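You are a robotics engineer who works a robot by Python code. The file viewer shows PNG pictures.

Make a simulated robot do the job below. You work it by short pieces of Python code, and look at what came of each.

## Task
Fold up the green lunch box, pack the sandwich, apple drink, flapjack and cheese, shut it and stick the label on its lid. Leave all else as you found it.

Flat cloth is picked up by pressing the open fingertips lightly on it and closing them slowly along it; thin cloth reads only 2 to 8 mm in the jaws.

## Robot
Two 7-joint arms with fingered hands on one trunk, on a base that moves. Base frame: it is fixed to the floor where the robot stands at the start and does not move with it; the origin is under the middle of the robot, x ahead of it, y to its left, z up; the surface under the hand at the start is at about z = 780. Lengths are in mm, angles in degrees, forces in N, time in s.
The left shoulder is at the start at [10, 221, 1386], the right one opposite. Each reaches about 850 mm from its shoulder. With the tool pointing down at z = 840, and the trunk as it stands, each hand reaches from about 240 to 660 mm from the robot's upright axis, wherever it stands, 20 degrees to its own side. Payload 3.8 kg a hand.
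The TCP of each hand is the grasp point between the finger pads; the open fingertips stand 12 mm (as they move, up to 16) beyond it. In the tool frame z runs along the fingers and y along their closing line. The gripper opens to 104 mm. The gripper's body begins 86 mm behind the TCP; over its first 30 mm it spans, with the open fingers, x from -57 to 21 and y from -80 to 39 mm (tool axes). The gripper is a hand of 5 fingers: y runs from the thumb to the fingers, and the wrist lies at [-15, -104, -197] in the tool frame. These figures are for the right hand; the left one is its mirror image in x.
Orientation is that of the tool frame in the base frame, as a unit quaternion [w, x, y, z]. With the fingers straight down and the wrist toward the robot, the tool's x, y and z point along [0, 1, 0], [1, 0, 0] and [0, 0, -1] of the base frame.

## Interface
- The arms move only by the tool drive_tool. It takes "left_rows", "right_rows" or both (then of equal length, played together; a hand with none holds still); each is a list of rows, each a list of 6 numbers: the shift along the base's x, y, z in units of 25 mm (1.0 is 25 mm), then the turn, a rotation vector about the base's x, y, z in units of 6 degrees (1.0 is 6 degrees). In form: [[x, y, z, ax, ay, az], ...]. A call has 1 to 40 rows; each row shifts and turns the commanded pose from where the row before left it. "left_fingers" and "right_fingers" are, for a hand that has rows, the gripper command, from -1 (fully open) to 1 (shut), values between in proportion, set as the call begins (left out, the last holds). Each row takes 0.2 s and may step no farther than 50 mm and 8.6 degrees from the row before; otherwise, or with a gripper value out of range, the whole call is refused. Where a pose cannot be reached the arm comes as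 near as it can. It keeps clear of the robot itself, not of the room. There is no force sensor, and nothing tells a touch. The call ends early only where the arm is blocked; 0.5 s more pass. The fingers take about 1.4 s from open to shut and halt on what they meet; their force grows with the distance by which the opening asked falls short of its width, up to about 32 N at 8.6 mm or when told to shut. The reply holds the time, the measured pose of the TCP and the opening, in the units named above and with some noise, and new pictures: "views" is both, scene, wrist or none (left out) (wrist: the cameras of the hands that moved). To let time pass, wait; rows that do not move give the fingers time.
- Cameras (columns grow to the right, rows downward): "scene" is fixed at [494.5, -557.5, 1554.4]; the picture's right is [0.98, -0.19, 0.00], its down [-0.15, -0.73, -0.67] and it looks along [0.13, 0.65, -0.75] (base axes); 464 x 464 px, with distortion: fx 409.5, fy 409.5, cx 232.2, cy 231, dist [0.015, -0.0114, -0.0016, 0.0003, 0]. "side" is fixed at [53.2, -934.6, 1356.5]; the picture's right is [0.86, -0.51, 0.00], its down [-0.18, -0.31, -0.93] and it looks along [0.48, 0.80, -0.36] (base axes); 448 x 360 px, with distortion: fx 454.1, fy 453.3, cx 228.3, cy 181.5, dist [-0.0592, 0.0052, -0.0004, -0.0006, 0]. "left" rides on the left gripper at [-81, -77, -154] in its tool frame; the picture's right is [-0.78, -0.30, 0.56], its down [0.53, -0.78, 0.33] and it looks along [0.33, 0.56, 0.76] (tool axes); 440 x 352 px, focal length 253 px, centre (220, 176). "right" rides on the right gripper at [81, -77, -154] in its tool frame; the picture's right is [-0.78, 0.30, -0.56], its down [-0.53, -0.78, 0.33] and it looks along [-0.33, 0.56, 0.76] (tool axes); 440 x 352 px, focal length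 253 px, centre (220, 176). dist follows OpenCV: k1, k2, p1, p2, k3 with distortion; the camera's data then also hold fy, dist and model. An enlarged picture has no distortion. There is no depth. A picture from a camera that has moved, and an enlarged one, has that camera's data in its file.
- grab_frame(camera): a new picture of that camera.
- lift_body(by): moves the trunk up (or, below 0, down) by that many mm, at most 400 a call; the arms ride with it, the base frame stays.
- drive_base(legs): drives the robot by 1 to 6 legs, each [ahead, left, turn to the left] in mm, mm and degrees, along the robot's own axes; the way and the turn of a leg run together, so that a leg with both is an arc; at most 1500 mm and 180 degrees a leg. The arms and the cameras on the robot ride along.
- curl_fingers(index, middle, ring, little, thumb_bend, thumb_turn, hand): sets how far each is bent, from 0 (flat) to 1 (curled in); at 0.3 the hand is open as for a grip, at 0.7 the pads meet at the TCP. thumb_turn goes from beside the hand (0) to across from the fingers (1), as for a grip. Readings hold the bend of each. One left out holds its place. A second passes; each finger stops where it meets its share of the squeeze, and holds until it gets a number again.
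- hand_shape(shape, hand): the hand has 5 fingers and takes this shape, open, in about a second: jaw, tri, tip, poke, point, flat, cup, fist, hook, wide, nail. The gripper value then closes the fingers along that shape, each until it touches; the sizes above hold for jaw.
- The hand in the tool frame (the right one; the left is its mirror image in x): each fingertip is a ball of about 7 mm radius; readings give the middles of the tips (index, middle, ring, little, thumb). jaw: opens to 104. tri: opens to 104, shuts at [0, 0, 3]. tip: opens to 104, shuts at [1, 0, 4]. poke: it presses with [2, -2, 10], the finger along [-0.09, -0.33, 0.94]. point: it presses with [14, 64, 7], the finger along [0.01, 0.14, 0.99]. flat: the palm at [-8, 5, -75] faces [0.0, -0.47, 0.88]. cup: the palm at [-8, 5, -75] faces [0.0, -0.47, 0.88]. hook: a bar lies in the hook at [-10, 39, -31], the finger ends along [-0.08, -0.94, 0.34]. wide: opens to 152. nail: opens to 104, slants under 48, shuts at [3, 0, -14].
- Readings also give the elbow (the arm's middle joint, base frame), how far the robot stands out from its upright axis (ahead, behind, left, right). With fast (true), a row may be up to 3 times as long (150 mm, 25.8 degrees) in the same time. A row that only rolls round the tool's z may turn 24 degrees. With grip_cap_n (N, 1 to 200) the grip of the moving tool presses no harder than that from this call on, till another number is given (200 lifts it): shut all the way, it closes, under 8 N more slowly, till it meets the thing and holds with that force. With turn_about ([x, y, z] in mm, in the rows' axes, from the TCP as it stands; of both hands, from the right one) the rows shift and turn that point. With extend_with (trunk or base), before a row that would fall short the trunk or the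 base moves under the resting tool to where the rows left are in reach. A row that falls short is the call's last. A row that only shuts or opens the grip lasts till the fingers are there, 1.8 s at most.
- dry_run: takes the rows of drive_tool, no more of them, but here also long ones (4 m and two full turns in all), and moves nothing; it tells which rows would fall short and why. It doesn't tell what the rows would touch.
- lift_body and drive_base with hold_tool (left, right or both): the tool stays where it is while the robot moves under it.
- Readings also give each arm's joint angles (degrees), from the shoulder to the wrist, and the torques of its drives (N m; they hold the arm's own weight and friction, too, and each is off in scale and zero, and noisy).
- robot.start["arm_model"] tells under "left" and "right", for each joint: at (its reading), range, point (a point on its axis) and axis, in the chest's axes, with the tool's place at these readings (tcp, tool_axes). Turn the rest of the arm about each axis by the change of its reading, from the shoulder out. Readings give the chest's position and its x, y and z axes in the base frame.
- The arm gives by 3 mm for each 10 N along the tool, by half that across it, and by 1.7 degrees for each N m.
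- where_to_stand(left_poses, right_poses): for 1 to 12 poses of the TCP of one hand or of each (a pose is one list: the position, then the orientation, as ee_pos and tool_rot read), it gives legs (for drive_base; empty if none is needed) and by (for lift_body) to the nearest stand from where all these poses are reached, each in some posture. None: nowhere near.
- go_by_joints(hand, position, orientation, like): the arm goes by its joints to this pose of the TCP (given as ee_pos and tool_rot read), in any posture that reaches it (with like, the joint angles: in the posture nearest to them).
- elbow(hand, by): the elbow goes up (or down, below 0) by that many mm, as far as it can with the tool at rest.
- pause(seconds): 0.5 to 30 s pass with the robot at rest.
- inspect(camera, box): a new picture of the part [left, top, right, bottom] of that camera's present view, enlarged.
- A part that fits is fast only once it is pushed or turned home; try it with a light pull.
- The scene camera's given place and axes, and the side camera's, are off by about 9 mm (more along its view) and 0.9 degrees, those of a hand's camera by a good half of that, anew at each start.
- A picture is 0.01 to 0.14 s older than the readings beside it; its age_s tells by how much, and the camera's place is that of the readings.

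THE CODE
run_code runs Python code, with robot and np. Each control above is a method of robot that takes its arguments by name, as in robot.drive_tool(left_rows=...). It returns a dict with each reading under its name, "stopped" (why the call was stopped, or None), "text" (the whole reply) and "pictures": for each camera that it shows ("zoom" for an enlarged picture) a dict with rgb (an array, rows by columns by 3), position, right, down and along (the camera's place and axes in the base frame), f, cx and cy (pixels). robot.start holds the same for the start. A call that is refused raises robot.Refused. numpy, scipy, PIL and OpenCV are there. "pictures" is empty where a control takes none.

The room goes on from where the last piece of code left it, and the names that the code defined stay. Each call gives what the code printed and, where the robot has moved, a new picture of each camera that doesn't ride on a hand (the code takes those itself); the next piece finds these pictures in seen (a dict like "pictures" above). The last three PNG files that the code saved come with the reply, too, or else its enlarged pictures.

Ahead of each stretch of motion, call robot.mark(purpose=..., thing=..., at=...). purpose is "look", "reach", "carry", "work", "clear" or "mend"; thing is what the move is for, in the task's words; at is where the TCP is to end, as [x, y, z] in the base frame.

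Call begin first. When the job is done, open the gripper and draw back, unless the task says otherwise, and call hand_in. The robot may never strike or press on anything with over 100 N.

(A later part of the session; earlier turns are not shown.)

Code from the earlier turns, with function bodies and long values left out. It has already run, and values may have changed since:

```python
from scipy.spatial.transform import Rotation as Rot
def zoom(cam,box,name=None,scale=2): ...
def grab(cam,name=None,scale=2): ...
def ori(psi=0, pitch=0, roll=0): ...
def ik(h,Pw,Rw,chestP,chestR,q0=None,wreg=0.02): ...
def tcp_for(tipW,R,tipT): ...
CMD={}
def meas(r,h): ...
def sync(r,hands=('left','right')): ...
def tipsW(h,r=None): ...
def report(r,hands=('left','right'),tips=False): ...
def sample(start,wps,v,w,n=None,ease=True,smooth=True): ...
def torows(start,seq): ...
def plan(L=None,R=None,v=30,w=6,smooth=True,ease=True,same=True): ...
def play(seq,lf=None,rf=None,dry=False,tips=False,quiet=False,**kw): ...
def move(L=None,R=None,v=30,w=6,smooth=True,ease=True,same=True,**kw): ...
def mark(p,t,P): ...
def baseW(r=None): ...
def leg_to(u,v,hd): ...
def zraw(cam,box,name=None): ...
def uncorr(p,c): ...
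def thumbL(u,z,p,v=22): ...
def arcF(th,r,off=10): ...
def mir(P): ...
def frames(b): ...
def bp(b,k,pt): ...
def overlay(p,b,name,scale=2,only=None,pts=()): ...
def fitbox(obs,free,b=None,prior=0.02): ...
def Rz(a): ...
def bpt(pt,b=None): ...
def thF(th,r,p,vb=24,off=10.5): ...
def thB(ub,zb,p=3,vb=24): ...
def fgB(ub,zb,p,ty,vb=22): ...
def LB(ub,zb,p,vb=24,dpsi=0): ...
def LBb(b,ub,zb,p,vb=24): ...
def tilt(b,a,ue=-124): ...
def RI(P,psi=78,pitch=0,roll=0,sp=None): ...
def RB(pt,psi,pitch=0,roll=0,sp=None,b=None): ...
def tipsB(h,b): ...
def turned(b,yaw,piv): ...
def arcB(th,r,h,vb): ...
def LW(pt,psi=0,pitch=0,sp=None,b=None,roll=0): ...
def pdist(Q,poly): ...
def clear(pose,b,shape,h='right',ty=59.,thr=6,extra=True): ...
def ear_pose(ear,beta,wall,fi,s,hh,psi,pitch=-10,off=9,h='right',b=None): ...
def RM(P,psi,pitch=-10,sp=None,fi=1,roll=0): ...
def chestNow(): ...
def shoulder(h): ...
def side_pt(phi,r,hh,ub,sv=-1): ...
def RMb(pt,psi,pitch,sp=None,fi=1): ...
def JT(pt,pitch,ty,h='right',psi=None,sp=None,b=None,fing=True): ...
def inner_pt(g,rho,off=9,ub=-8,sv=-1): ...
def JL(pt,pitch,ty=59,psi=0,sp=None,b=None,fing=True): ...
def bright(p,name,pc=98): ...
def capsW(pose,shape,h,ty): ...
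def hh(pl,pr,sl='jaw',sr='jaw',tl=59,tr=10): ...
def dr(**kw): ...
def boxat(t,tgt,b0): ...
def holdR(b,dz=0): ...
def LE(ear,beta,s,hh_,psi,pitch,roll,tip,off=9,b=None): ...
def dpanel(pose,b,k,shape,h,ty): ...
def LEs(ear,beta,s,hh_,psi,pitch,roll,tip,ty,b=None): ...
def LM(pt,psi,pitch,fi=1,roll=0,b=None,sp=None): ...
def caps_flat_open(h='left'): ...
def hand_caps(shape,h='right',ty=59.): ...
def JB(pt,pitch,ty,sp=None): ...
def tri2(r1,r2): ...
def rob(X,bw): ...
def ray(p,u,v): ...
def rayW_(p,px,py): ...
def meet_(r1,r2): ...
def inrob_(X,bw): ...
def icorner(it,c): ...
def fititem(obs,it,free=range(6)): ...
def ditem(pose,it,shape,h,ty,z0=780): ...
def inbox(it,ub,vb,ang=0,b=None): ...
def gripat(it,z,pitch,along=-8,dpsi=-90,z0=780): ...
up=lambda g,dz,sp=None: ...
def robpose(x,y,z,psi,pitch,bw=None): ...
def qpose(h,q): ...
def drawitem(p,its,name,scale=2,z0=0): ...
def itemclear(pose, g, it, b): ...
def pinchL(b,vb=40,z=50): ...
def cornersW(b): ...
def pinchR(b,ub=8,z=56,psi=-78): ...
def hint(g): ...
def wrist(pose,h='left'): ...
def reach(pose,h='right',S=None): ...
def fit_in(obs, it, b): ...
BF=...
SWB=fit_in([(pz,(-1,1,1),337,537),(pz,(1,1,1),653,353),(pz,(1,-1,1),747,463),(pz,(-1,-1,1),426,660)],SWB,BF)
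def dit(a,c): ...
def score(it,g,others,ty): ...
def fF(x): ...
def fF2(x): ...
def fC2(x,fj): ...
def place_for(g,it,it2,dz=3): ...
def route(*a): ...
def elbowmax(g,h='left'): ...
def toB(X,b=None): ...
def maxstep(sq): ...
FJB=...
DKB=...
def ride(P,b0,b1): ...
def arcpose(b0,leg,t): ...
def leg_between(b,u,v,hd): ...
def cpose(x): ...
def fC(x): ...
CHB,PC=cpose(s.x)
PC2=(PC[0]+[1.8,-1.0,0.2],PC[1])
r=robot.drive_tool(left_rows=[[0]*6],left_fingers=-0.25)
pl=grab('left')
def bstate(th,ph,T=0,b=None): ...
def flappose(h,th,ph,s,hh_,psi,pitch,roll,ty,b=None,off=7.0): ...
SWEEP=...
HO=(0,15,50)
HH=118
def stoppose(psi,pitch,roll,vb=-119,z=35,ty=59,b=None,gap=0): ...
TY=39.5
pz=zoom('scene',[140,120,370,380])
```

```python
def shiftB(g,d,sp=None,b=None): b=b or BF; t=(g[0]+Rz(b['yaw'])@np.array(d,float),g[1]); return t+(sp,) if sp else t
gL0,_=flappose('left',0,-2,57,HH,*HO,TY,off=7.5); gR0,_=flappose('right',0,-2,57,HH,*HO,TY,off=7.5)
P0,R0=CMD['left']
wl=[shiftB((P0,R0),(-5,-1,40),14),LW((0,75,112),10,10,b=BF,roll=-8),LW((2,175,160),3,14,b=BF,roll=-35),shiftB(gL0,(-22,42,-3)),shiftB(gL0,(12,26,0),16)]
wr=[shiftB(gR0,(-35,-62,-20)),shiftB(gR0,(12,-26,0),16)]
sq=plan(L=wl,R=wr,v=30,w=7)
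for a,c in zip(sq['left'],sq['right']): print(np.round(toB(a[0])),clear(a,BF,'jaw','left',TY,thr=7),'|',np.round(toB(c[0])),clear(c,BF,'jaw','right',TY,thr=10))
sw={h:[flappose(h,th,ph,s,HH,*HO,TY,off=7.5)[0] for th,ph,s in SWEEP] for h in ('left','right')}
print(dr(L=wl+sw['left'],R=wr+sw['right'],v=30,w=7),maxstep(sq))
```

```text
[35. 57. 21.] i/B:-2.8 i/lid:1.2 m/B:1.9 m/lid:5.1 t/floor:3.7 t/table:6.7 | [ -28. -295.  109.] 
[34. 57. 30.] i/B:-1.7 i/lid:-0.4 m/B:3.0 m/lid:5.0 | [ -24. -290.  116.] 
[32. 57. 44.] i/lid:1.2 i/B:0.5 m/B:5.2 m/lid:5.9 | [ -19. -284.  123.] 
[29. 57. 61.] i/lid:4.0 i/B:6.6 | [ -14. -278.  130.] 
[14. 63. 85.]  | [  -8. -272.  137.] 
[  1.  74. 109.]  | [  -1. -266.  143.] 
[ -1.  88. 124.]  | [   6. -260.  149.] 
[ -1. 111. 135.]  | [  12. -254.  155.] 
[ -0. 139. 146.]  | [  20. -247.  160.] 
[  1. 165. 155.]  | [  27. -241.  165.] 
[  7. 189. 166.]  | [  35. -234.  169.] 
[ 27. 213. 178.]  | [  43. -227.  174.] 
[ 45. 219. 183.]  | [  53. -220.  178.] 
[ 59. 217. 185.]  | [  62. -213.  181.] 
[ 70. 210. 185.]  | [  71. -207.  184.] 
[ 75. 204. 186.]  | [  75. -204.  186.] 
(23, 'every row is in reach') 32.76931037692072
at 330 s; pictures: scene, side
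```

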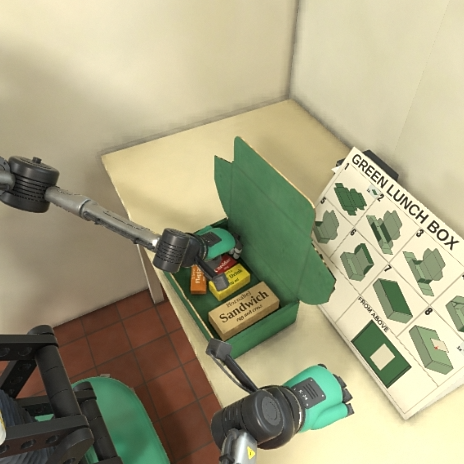

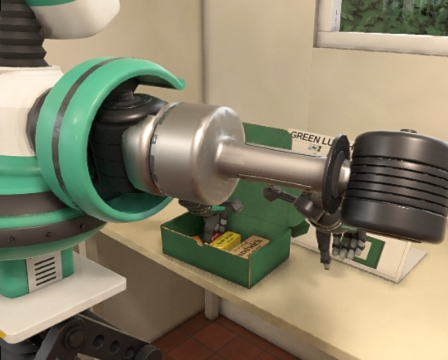

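```python
wl=[shiftB((P0,R0),(-4,-1,22),11),shiftB((P0,R0),(-9,-1,45),18),LW((0,75,112),10,10,b=BF,roll=-8),LW((2,175,160),3,14,b=BF,roll=-35),shiftB(gL0,(-20,42,-3)),shiftB(gL0,(12,24,0),18),shiftB(gL0,(9,0,0),14)]
wr=[shiftB(gR0,(-30,-62,-20)),shiftB(gR0,(12,-26,0),18),shiftB(gR0,(9,0,0),18)]
sq=plan(L=wl,R=wr,v=30,w=7)
print([(clear(a,BF,'jaw','left',TY,thr=6),clear(c,BF,'jaw','right',TY,thr=6)) for a,c in zip(sq['left'][3:],sq['right'][3:])],maxstep(sq))
mark('reach','lunch box dust flaps',gL0[0])
r=play(sq,rf=-0.25,tips=True); print(tipsB('left',BF)[:2],tipsB('right',BF)[:2])
pz=zoom('scene',[130,110,390,390]); overlay(pz,BF,'s0.png'); pl=grab('left'); overlay(pl,BF,'l0.png'); pr=grab('right'); overlay(pr,BF,'r0.png')
```

```text
[('', ''), ('', ''), ('', ''), ('', ''), ('', ''), ('', ''), ('', ''), ('', ''), ('', ''), ('', ''), ('', ''), ('', ''), ('', ''), ('', '')] 33.72087571087119
left: P [  43.7 -145.6  969.6] dev [-0.5  1.4  1. ] rot [-0. -0. -0.] w 64.6 elbow [-408.  127. 1110.] q [ 38.  67. -51. 110.  48. -18.  78.]
   tips [[82.1, -141.3, 977.8], [82.2, -130.6, 965.4], [80.2, -117.6, 954.0], [77.0, -97.0, 950.9], [6.9, -159.0, 960.5]] bend [0.45, 0.45, 0.45, 0.45, 0.45, 0.99]
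right: P [  74.3 -498.8  968.1] dev [-0.2  2.2 -0.5] rot [-0.3  0.   0.1] w 67.0 elbow [-314. -834. 1166.] q [ 71.  71. -88. 107.  35.  -9. 100.]
   tips [[113.6, -496.3, 977.1], [114.2, -507.7, 963.8], [115.8, -519.8, 952.4], [116.5, -541.0, 950.5], [34.6, -491.7, 959.3]] bend [0.45, 0.45, 0.45, 0.45, 0.44, 0.99]
[[110.5 180.1 194.8]
 [111.5 190.8 182.4]] [[ 111.6 -176.3  194.1]
 [ 111.1 -187.6  180.8]]
at 334 s; pictures: scene, side, s0.png, l0.png, r0.png
```

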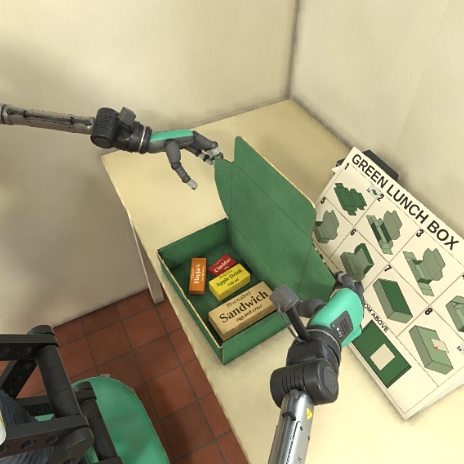

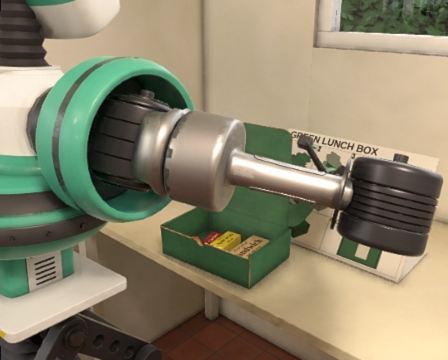

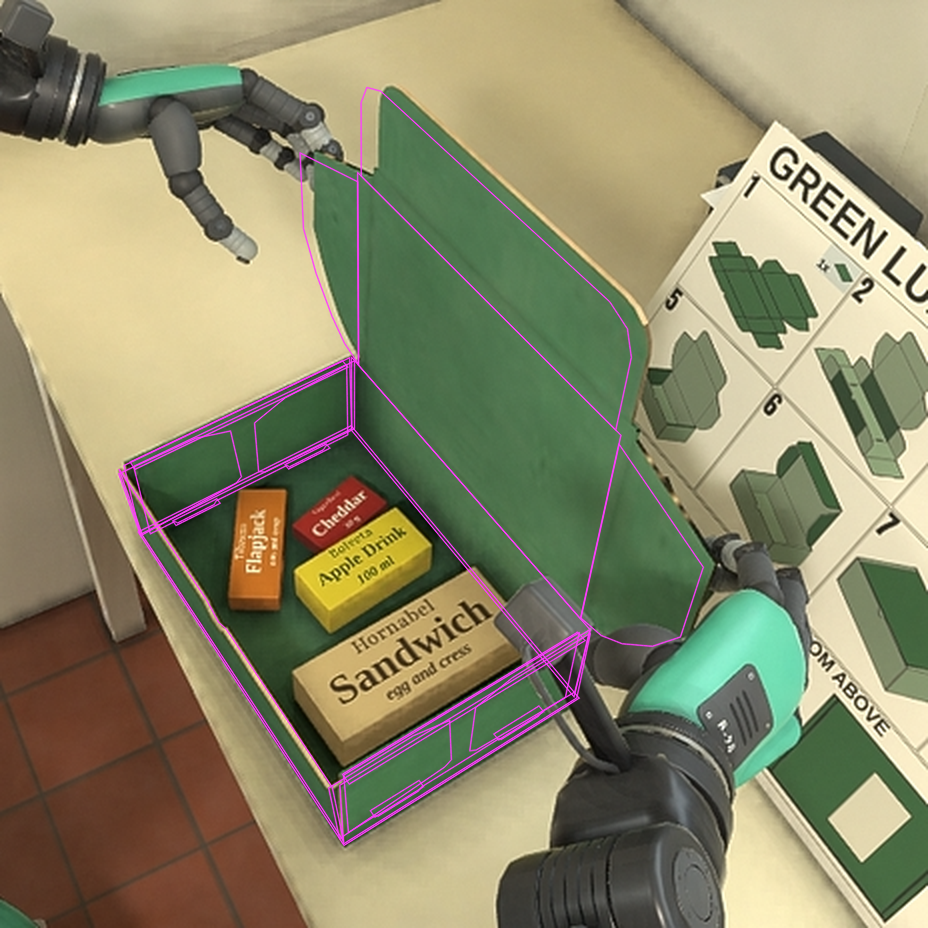

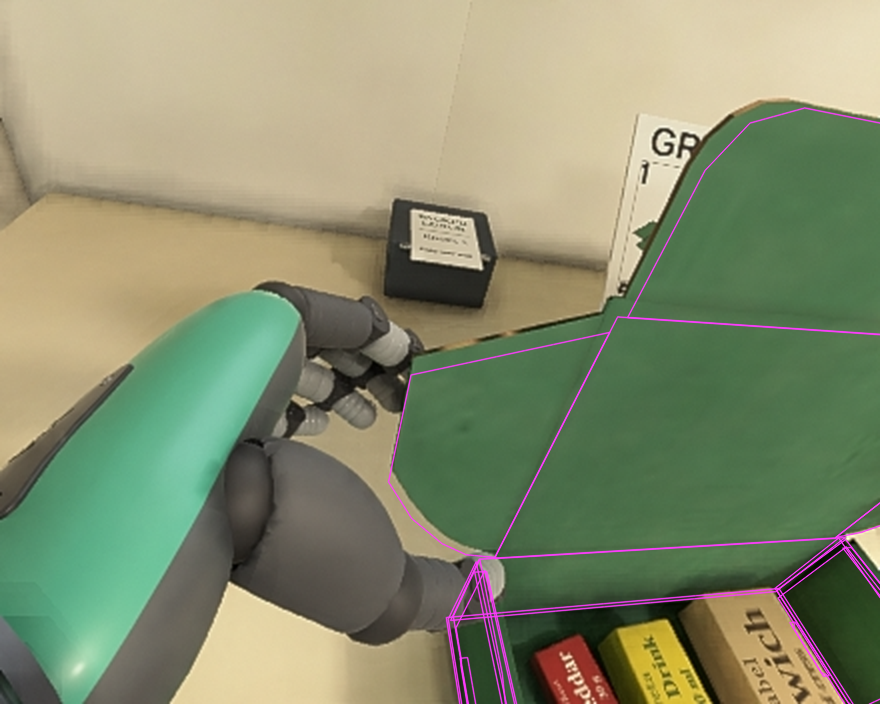

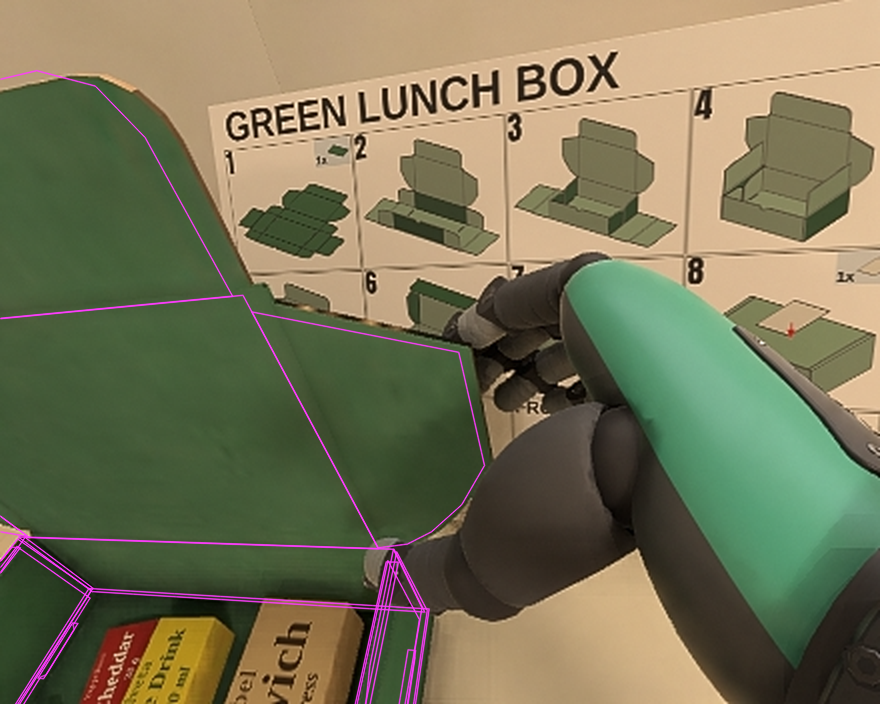

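```python
BF=fitbox([(pz,'oR',(-87,-134,-3),346,847),(pz,'oR',(87,-134,-3),579,698),(pz,'oL',(-87,211,-3),124,464),(pz,'dL',(304,191,0),315,152),(pz,'dR',(304,-191,0),712,567),(pz,'lid',(335,122,0),376,173),(pz,'lid',(335,-122,0),635,431),(pl,'dL',(304,191,0),415,359),(pl,'lid',(335,122,0),609,300),(pr,'dR',(304,-191,0),473,346),(pr,'lid',(335,-122,0),264,286)],['u','v','yaw','B','lid'],BF,prior=0.3); BX=dict(BF)
overlay(pl,BF,'l0.png'); overlay(pr,BF,'r0.png')
def tuckpose(T,ph,s,pitch=22,vb=35,ty=TY,psi=0,b=None,off=8.0):
    bb=bstate(89,ph,T,b=b); X=bp(bb,'T',(335+s,vb,-3-off)); R=ori(psi+bb['yaw'],pitch)
    return (tcp_for(X,R,[0,-ty,2.5]),R),bb
TUCK=[(0,50,62),(20,50,59.5),(40,50,57),(60,50,54.5),(80,50,52),(100,51,49.5),(110,54,48),(110,61,48),(110,69,48)]
for T_,ph,s in TUCK:
    g,bb=tuckpose(T_,ph,s); print(T_,ph,np.round(toB(g[0])),reach(g,'left'),clear(g,bb,'jaw','left',TY,thr=12),np.round(toB(bp(bb,'T',(408,0,-3)))))
sw={h:[flappose(h,th,ph,s,HH,*HO,TY,off=7.5)[0] for th,ph,s in SWEEP] for h in ('left','right')}
tk=[tuckpose(*a)[0] for a in TUCK]; gs=stoppose(35,10,35,z=40,ty=TY)
print(clear(gs,bstate(89,50),'jaw','right',TY,thr=10))
print(dr(L=sw['left']+[shiftB(sw['left'][-1],(0,30,20)),up(tk[0],25)]+tk,v=30,w=7)); print(dr(R=sw['right']+[shiftB(sw['right'][-1],(0,-40,0)),shiftB(gs,(10,-30,10)),gs],v=30,w=7))
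```

```text
{'u': -11.8, 'v': -331.5, 'yaw': 4.3, 'B': 90.5, 'lid': -4.9} res [-0.3  1.4  1.4  4.3  0.9 -1.6 -0.6 -1.   1.  -0.4 -1.1 -2.3  0.4  0.7 -0.2 -0.1  1.   0.4 -2.1 -1.  -1.9 -1.1]
0 50 [-48.  35. 250.] 297 t/T:-0.5 [-98.  -0. 234.]
20 50 [-60.  35. 232.] 291 t/T:-0.5 [-111.    0.  212.]
40 50 [-64.  35. 212.] 292 t/T:-0.5 [-116.    0.  187.]
60 50 [-61.  35. 193.] 299 t/T:-0.5 [-112.    0.  162.]
80 50 [-53.  35. 177.] 311 i/lid:10.7 m/lid:10.7 t/T:-0.5 [-100.   -0.  140.]
100 51 [-41.  35. 162.] 325 i/lid:9.2 m/lid:9.2 r/lid:11.2 t/T:-0.5 [-81.  -0. 120.]
110 54 [-37.  35. 150.] 333 i/lid:9.1 m/lid:9.1 r/lid:11.2 t/T:-0.5 [-71.   0. 107.]
110 61 [-42.  35. 130.] 338 i/lid:3.4 m/lid:3.4 r/lid:5.9 t/T:-0.5 [-74.   0.  87.]
110 69 [-46.  35. 107.] 347 i/lid:-4.2 m/lid:-4.2 r/lid:-1.3 l/lid:10.4 t/F:8.5 t/T:-0.5 [-74.  -0.  65.]
i/B:1.4 i/eBR:7.2 i/oR:9.5 i/iR:9.7 m/B:9.3
(23, 'every row is in reach')
(17, 'every row is in reach')
at 334 s; pictures: scene, side, l0.png, r0.png
```

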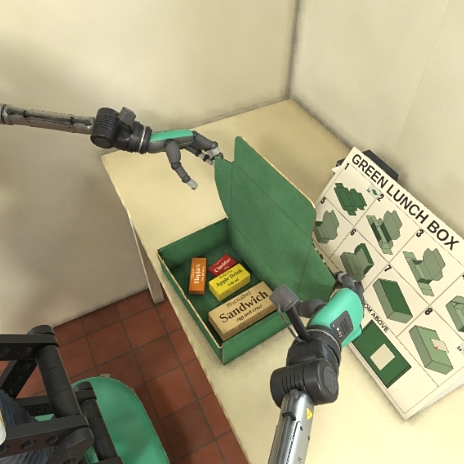

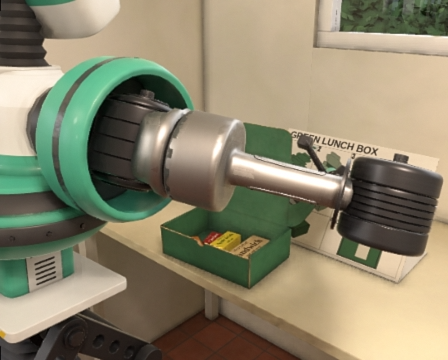

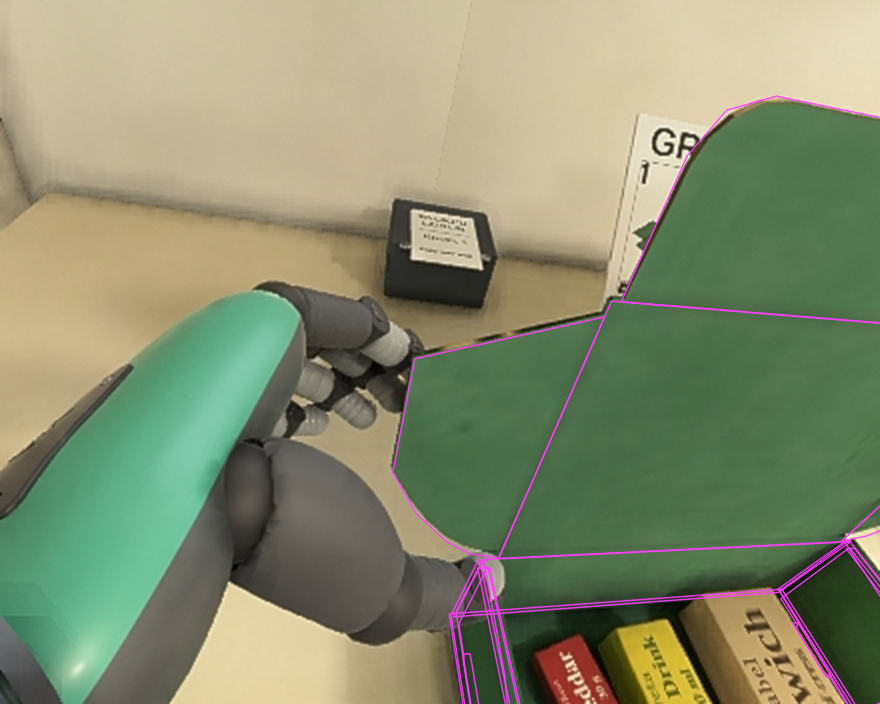

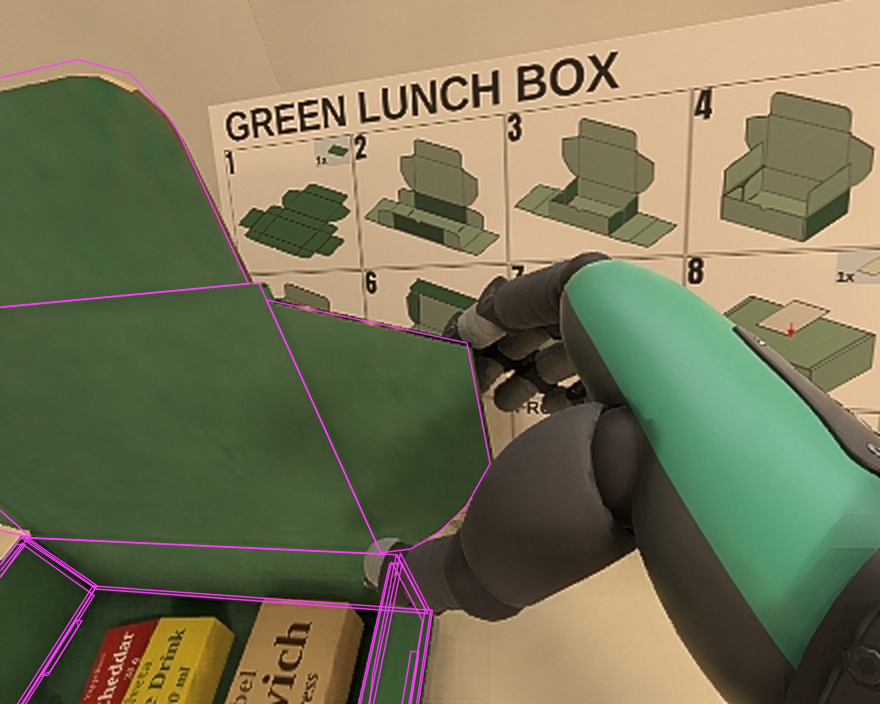

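```python
BF.update(u=-12.2,v=-331.0,yaw=4.6,B=88.3,lid=-2.7); BX=dict(BF)
def sweep(states,dv=-1.7):
    return {h:[shiftB(flappose(h,th,ph,s,HH,*HO,TY,off=7.5)[0],(0,dv,0)) for th,ph,s in states] for h in ('left','right')}
sw=sweep([(3,1,57)]+SWEEP[1:5])
mark('work','lunch box dust flaps',sweep([SWEEP[7]])['left'][0][0])
r=move(L=sw['left'],R=sw['right'],v=12,tips=True); print(tipsB('left',BF)[:2],tipsB('right',BF)[:2])
bb=bstate(60,16)
pz=zoom('scene',[130,110,390,390]); overlay(pz,bb,'s0.png'); pl=grab('left'); overlay(pl,bb,'l0.png'); pr=grab('right'); overlay(pr,bb,'r0.png')
```

```text
left: P [ -43.9 -179.1  953.7] dev [0.3 1.8 0.2] rot [ 0.  -0.1  0.1] w 64.3 elbow [-464.  139. 1110.] q [ 10.  72. -32. 128.  16. -21. 104.]
   tips [[-5.5, -175.0, 961.9], [-5.8, -163.8, 949.2], [-7.2, -151.3, 938.2], [-10.4, -130.6, 935.1], [-80.7, -192.3, 944.5]] bend [0.46, 0.45, 0.45, 0.45, 0.45, 0.99]
right: P [ -19.  -487.7  955.5] dev [0.6 0.  2. ] rot [-0.2  0.1 -0.3] w 65.3 elbow [-374. -859. 1161.] q [ 40.  81. -64. 126.  -0. -16. 128.]
   tips [[19.3, -486.6, 964.7], [20.8, -497.3, 950.7], [22.2, -509.3, 939.7], [22.6, -530.4, 937.7], [-58.6, -480.1, 946.8]] bend [0.46, 0.45, 0.45, 0.45, 0.44, 0.99]
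[[ 19.2 155.  178.9]
 [ 19.7 166.1 166.2]] [[  18.9 -157.7  181.7]
 [  19.5 -168.5  167.7]]
at 337 s; pictures: scene, side, s0.png, l0.png, r0.png
```

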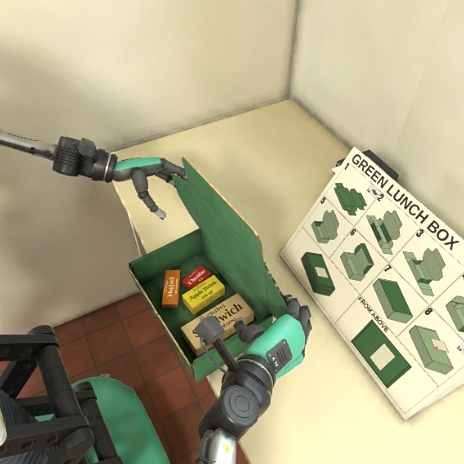

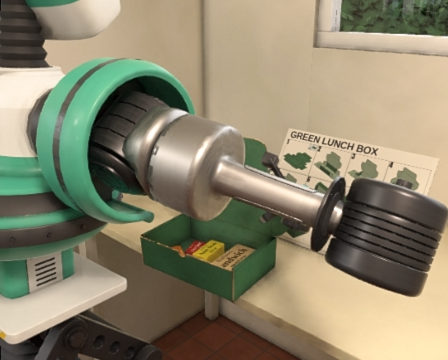

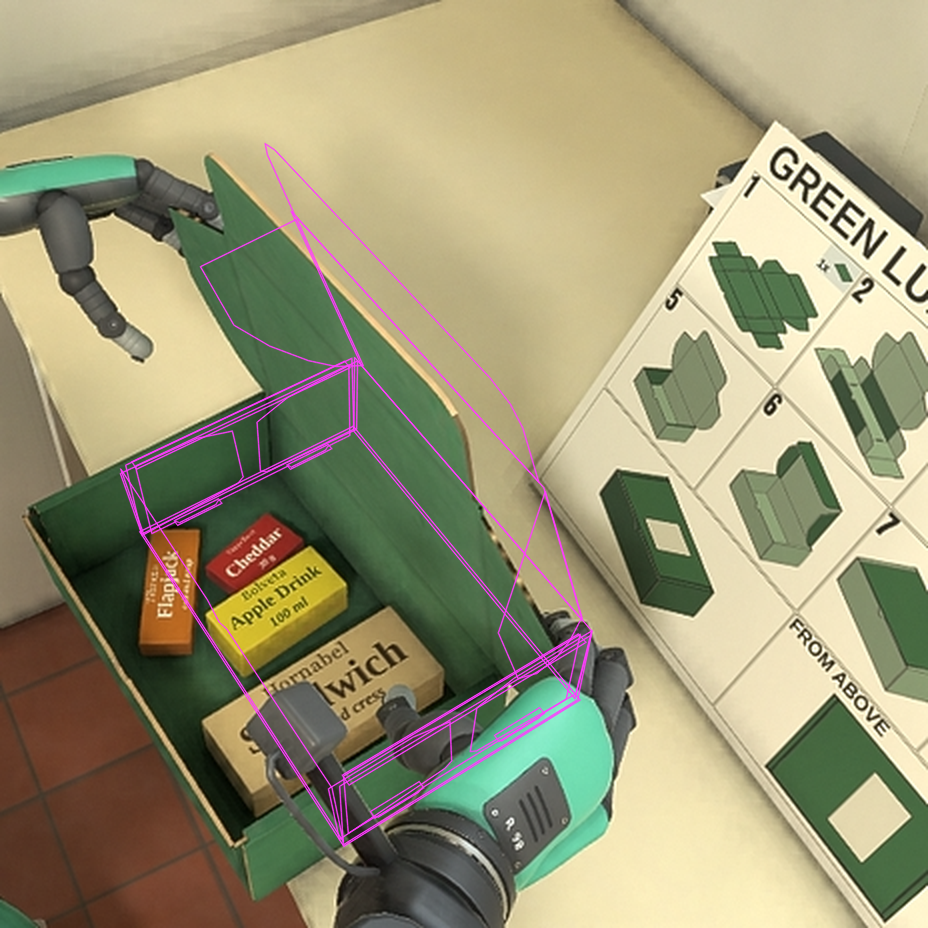

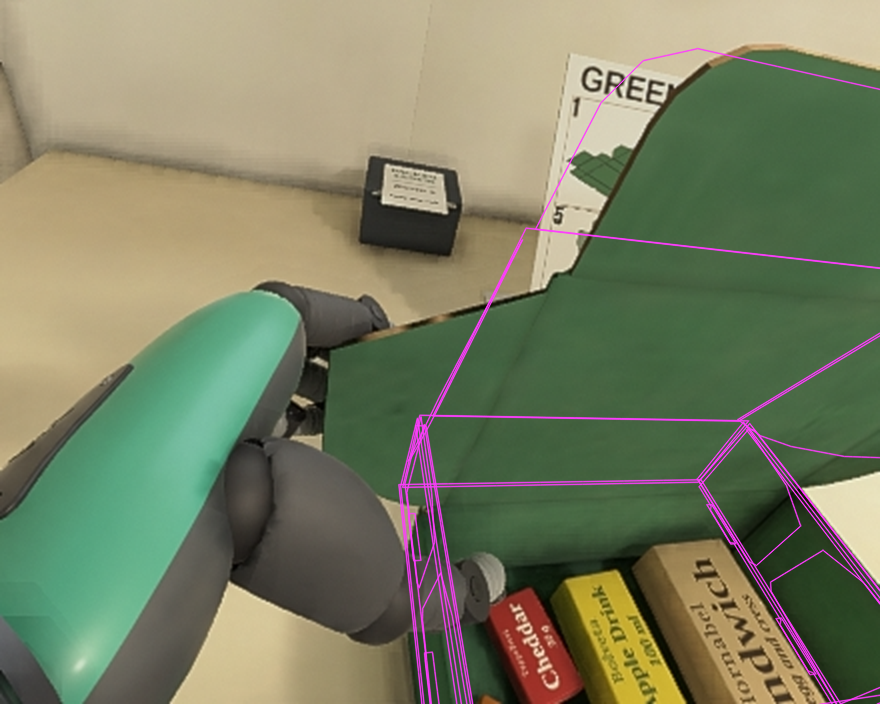

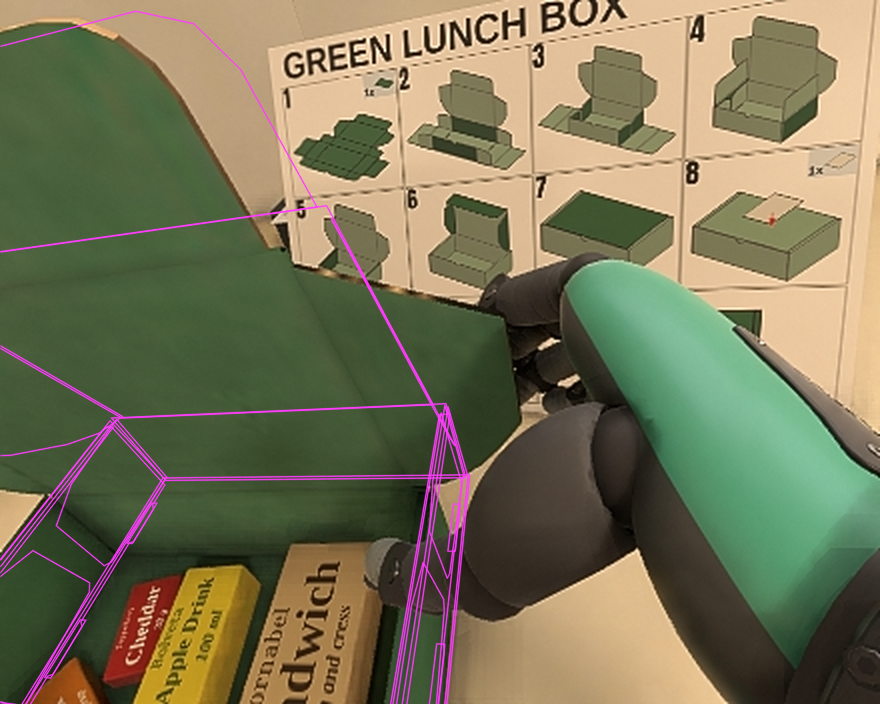

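```python
BN=fitbox([(pz,'oR',(-87,-134,-3),255,901),(pz,'F',(-165,-131,-1.5),235,847),(pz,'F',(-165,131,-1.5),25,512),(pz,'oL',(87,211,-3),258,389),(pz,'dL',(304,191,0),171,209),(pz,'lid',(335,-122,0),477,487),(pl,'dL',(304,191,0),331,349),(pl,'lid',(335,122,0),553,275),(pr,'dR',(304,-191,0),506,318),(pr,'lid',(335,-122,0),284,249)],['u','v','yaw','lid','dL','dR'],dict(BF,u=-80),prior=0.01)
overlay(pz,BN,'s0.png'); overlay(pl,BN,'l0.png'); overlay(pr,BN,'r0.png'); print(cornersW(BN),tipsB('left',BN),tipsB('right',BN))
```

```text
{'u': -75.2, 'v': -332.7, 'yaw': 6.2, 'lid': 8.8, 'dL': 6.9, 'dR': 10.9} res [ 1.2  0.7 -1.  -0.7 -1.4  1.7  2.9  0.4 -1.6 -2.2  2.3  8.1 -0.6  0.  -0.7 -0.9 -3.6 -1.  -2.8 -3.1]
[array([  27., -456.]), array([-148., -475.]), array([-177., -209.]), array([  -2., -190.])] [[ 86.3 149.3 178.9]
 [ 87.2 160.4 166.2]
 [ 87.2 173.  155.2]
 [ 86.3 193.9 152.1]
 [  9.7 140.1 161.5]] [[  77.3 -163.2  181.7]
 [  77.6 -174.1  167.7]
 [  77.8 -186.1  156.7]
 [  75.9 -207.1  154.7]
 [   0.6 -148.3  163.8]]
at 337 s; pictures: s0.png, l0.png, r0.png
```

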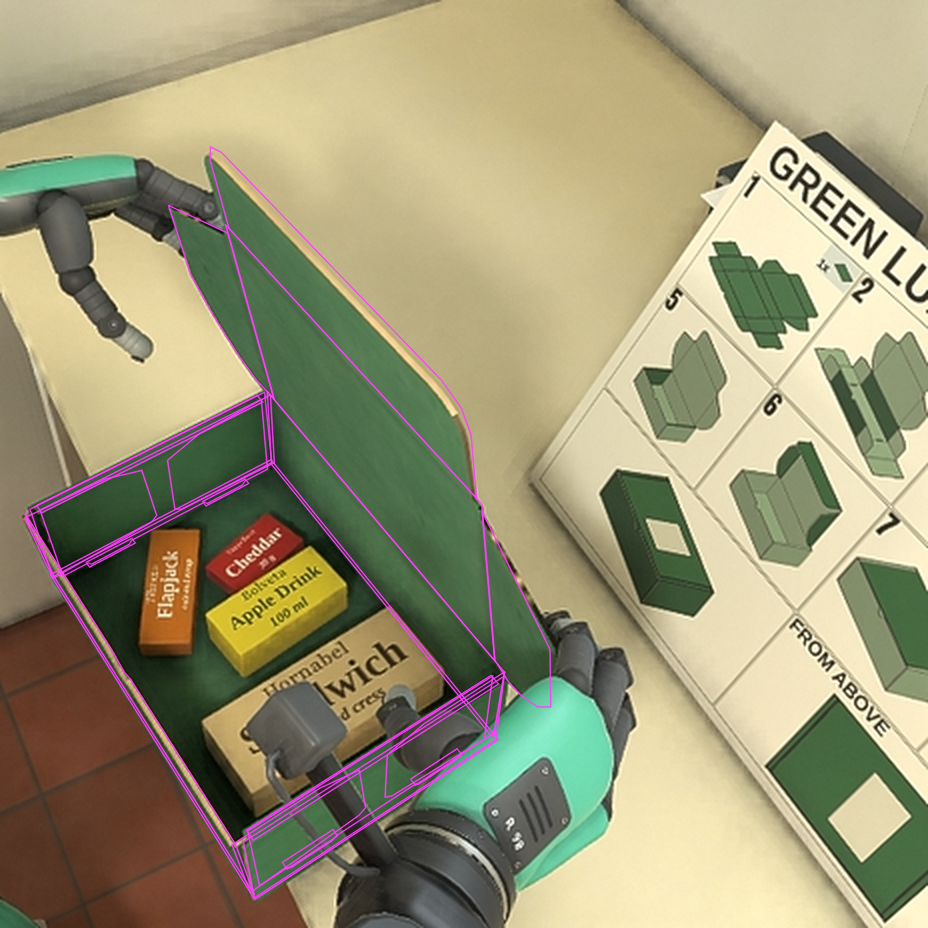

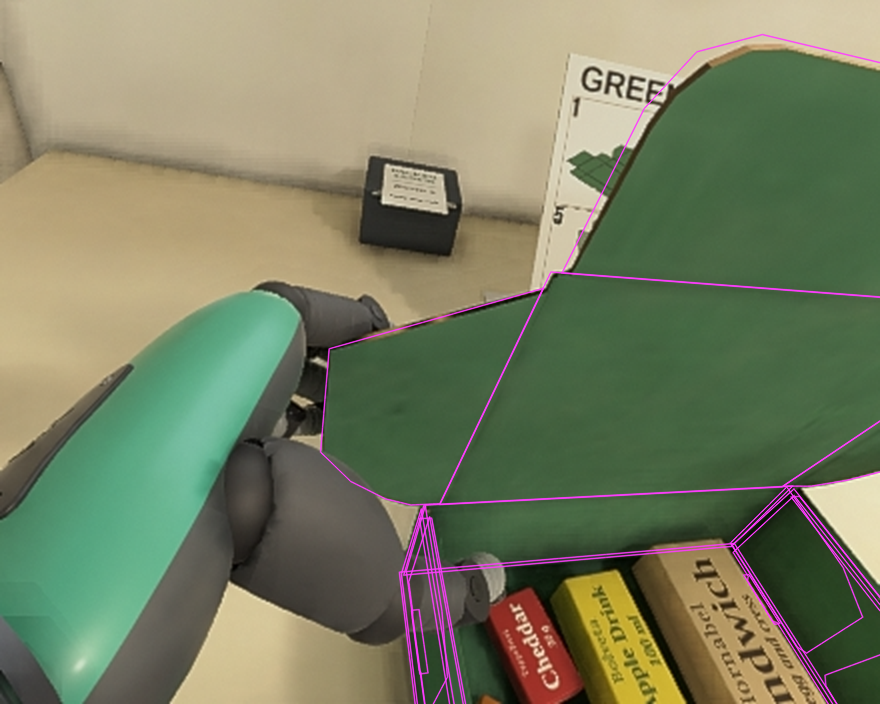

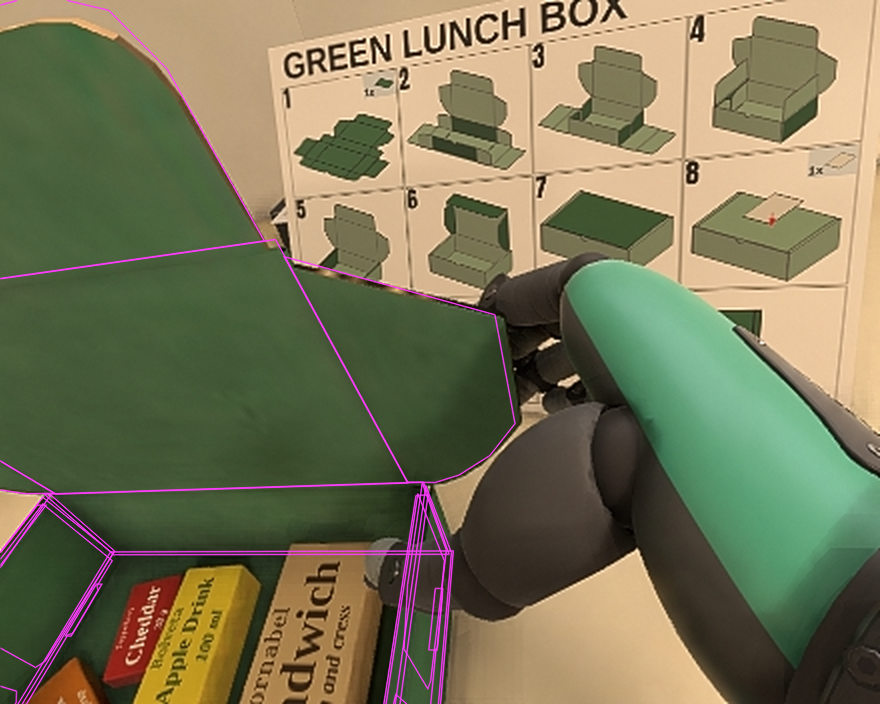

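```python
BF=dict(BN); BX=dict(BF)
def fpinch(h,th,ph,al,u=None,s=45,hh_=120,roll=45,follow=0.3,tw=5,b=None):
    b=dict(b or BF)
    if u is not None: b['u']=u
    bb=bstate(th,ph,b=b); sg=1 if h=='left' else -1
    X=bp(bb,'dL' if sg>0 else 'dR',(166+hh_,sg*(122+s),-1.5))
    R=Rz(bb['yaw'])@Rot.from_euler('y',-follow*ph,degrees=True).as_matrix()@Rz(sg*al)@ori(0,0,-sg*roll)@Rz(sg*tw)
    return (tcp_for(X,R,[0,0,3.5]),R),bb
FP=[(0,0,0,-75),(15,0,17,-71),(30,0,32,-65),(50,1,50,-57),(75,3,63,-47),(100,6,70,-42),(100,20,70,-22),(100,35,70,-4),(100,50,70,8)]
for a in FP:
    gl,bb=fpinch('left',*a); gr,_=fpinch('right',*a); q,e,pts=ik('left',*gl,*chestNow())
    print(a,np.round(gl[0]),np.round(gr[0]),reach(gl,'left'),reach(gr,'right'),np.round(q),hh(gl,gr,tl=8,tr=8),clear(gl,bb,'jaw','left',8.5,thr=8))
print(dr(L=[fpinch('left',*a)[0] for a in FP],R=[fpinch('right',*a)[0] for a in FP],v=15,w=6))
print(np.round(fpinch('left',0,0,0,tw=15,roll=0)[0][1],2),np.round(ori(BF['yaw']-15,0),2))
```

```text
(0, 0, 0, -75) [  -4. -155.  982.] [  33. -491.  982.] 395 417 [ 14.  22.   5. 112.  58. -74.  23.] (310, 'i', 'i') i/dL:-1.1 m/dL:0.4 r/dL:1.9 t/dL:-1.5
(15, 0, 17, -71) [ -12. -157.  982.] [  24. -491.  982.] 341 361 [  6.  22.   3. 125.  39. -67.  44.] (311, 'i', 'i') i/dL:-0.9 m/dL:0.2 r/dL:1.1 t/dL:-1.5
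(30, 0, 32, -65) [ -17. -163.  982.] [  18. -488.  982.] 308 324 [  2.  22.  -4. 132.  17. -67.  65.] (289, 'cam', 'cam') i/dL:-0.9 m/dL:0.2 r/dL:1.1 t/dL:-1.5
(50, 1, 50, -57) [ -22. -176.  982.] [  11. -479.  982.] 293 302 [  4.  21. -18. 135. -11. -77.  89.] (205, 'cam', 'cam') i/dL:-1.0 m/dL:0.4 r/dL:1.8 t/dL:-1.5
(75, 3, 63, -47) [ -24. -195.  980.] [   5. -463.  980.] 310 311 [ 11.  19. -32. 132. -27. -90. 105.] (117, 'wrist', 'wrist') i/dL:-2.2 m/dL:1.7 r/dL:6.1 t/dL:-2.0
(100, 6, 70, -42) [ -24. -215.  977.] [   1. -444.  977.] 331 327 [ 17.  17. -41. 127. -34. -98. 114.] (22, 'wrist', 'wrist') i/dL:-4.6 m/dL:2.9 t/dL:-3.3
(100, 20, 70, -22) [ -30. -218.  960.] [  -5. -447.  960.] 334 327 [ 11.  17. -41. 126. -41. -92. 118.] (22, 'wrist', 'wrist') i/dL:-4.7 m/dL:3.1 t/dL:-3.3
(100, 35, 70, -4) [ -34. -220.  935.] [ -10. -449.  935.] 346 338 [  5.  17. -42. 124. -49. -84. 124.] (22, 'wrist', 'wrist') i/dL:-4.7 m/dL:3.2 t/dL:-3.2
(100, 50, 70, 8) [ -38. -222.  905.] [ -13. -451.  905.] 368 359 [  0.  17. -42. 119. -57. -77. 133.] (22, 'wrist', 'wrist') i/dL:-4.7 m/dL:3.4 t/dL:-3.1
(23, 'every row is in reach')
[[ 0.1  1.   0. ]
 [ 1.  -0.1  0. ]
 [ 0.   0.  -1. ]] [[ 0.1  1.   0. ]
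 [ 1.  -0.1  0. ]
 [ 0.   0.  -1. ]]
at 337 s; pictures: scene, side
```

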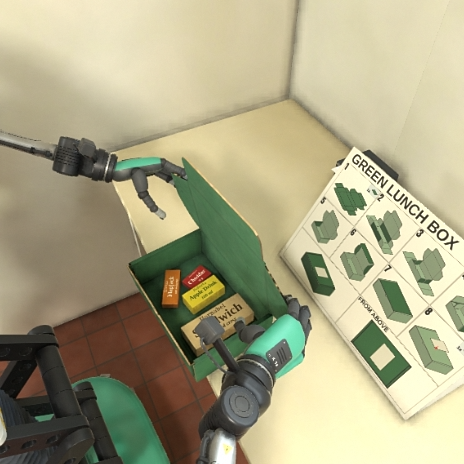

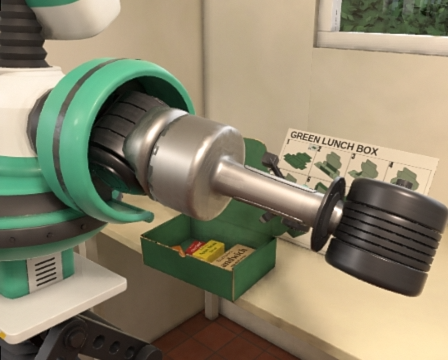

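```python
RO=50
gl,bb=fpinch('left',0,0,0,roll=RO); gr,_=fpinch('right',0,0,0,roll=RO)
sq=plan(L=[shiftB(gl,(-12,-6,-14)),shiftB(gl,(0,-1.5,0))],R=[shiftB(gr,(-14,0,-14)),shiftB(gr,(0,-1,0))],v=16)
print([(clear(a,bb,'jaw','left',TY,thr=3),clear(c,bb,'jaw','right',TY,thr=3)) for a,c in zip(sq['left'],sq['right'])])
mark('mend','lunch box dust flaps',gl[0])
r=play(sq,tips=True)
pz=zoom('scene',[130,110,390,390]); overlay(pz,bb,'s0.png'); pl=grab('left'); overlay(pl,bb,'l0.png'); pr=grab('right'); overlay(pr,bb,'r0.png')
```

```text
[('i/dL:-9.7 m/dL:-6.9 r/dL:-7.3 l/dL:-2.4', 'i/dR:-7.9 m/dR:-7.6 r/dR:-2.1'), ('i/dL:-1.4 m/dL:2.4 r/dL:2.7', 'i/dR:-5.1 m/dR:-4.7 r/dR:-4.9'), ('', ''), ('', ''), ('', ''), ('', '')]
left: P [  -4.1 -154.1  981.6] dev [-0.1  1.7 -0.6] rot [ 0.   0.4 -0. ] w 66.1 elbow [-412.  141. 1158.] q [ 57.  75. -69. 110. 102. -20.  30.]
   tips [[34.9, -158.9, 985.5], [35.7, -147.8, 972.8], [36.0, -135.0, 961.8], [37.3, -114.2, 958.9], [-43.7, -158.5, 976.7]] bend [0.45, 0.45, 0.45, 0.45, 0.45, 0.99]
right: P [  33.6 -491.5  983.6] dev [1.  1.2 1.4] rot [ 0.2 -0.1 -0.1] w 66.6 elbow [-339. -828. 1094.] q [ 32.  64. -35. 105.  98. -35.  23.]
   tips [[70.7, -478.0, 988.3], [73.8, -489.6, 975.0], [77.5, -501.0, 963.8], [83.7, -521.2, 961.9], [-7.3, -495.7, 978.8]] bend [0.45, 0.45, 0.45, 0.45, 0.44, 0.99]
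at 340 s; pictures: scene, side, s0.png, l0.png, r0.png
```

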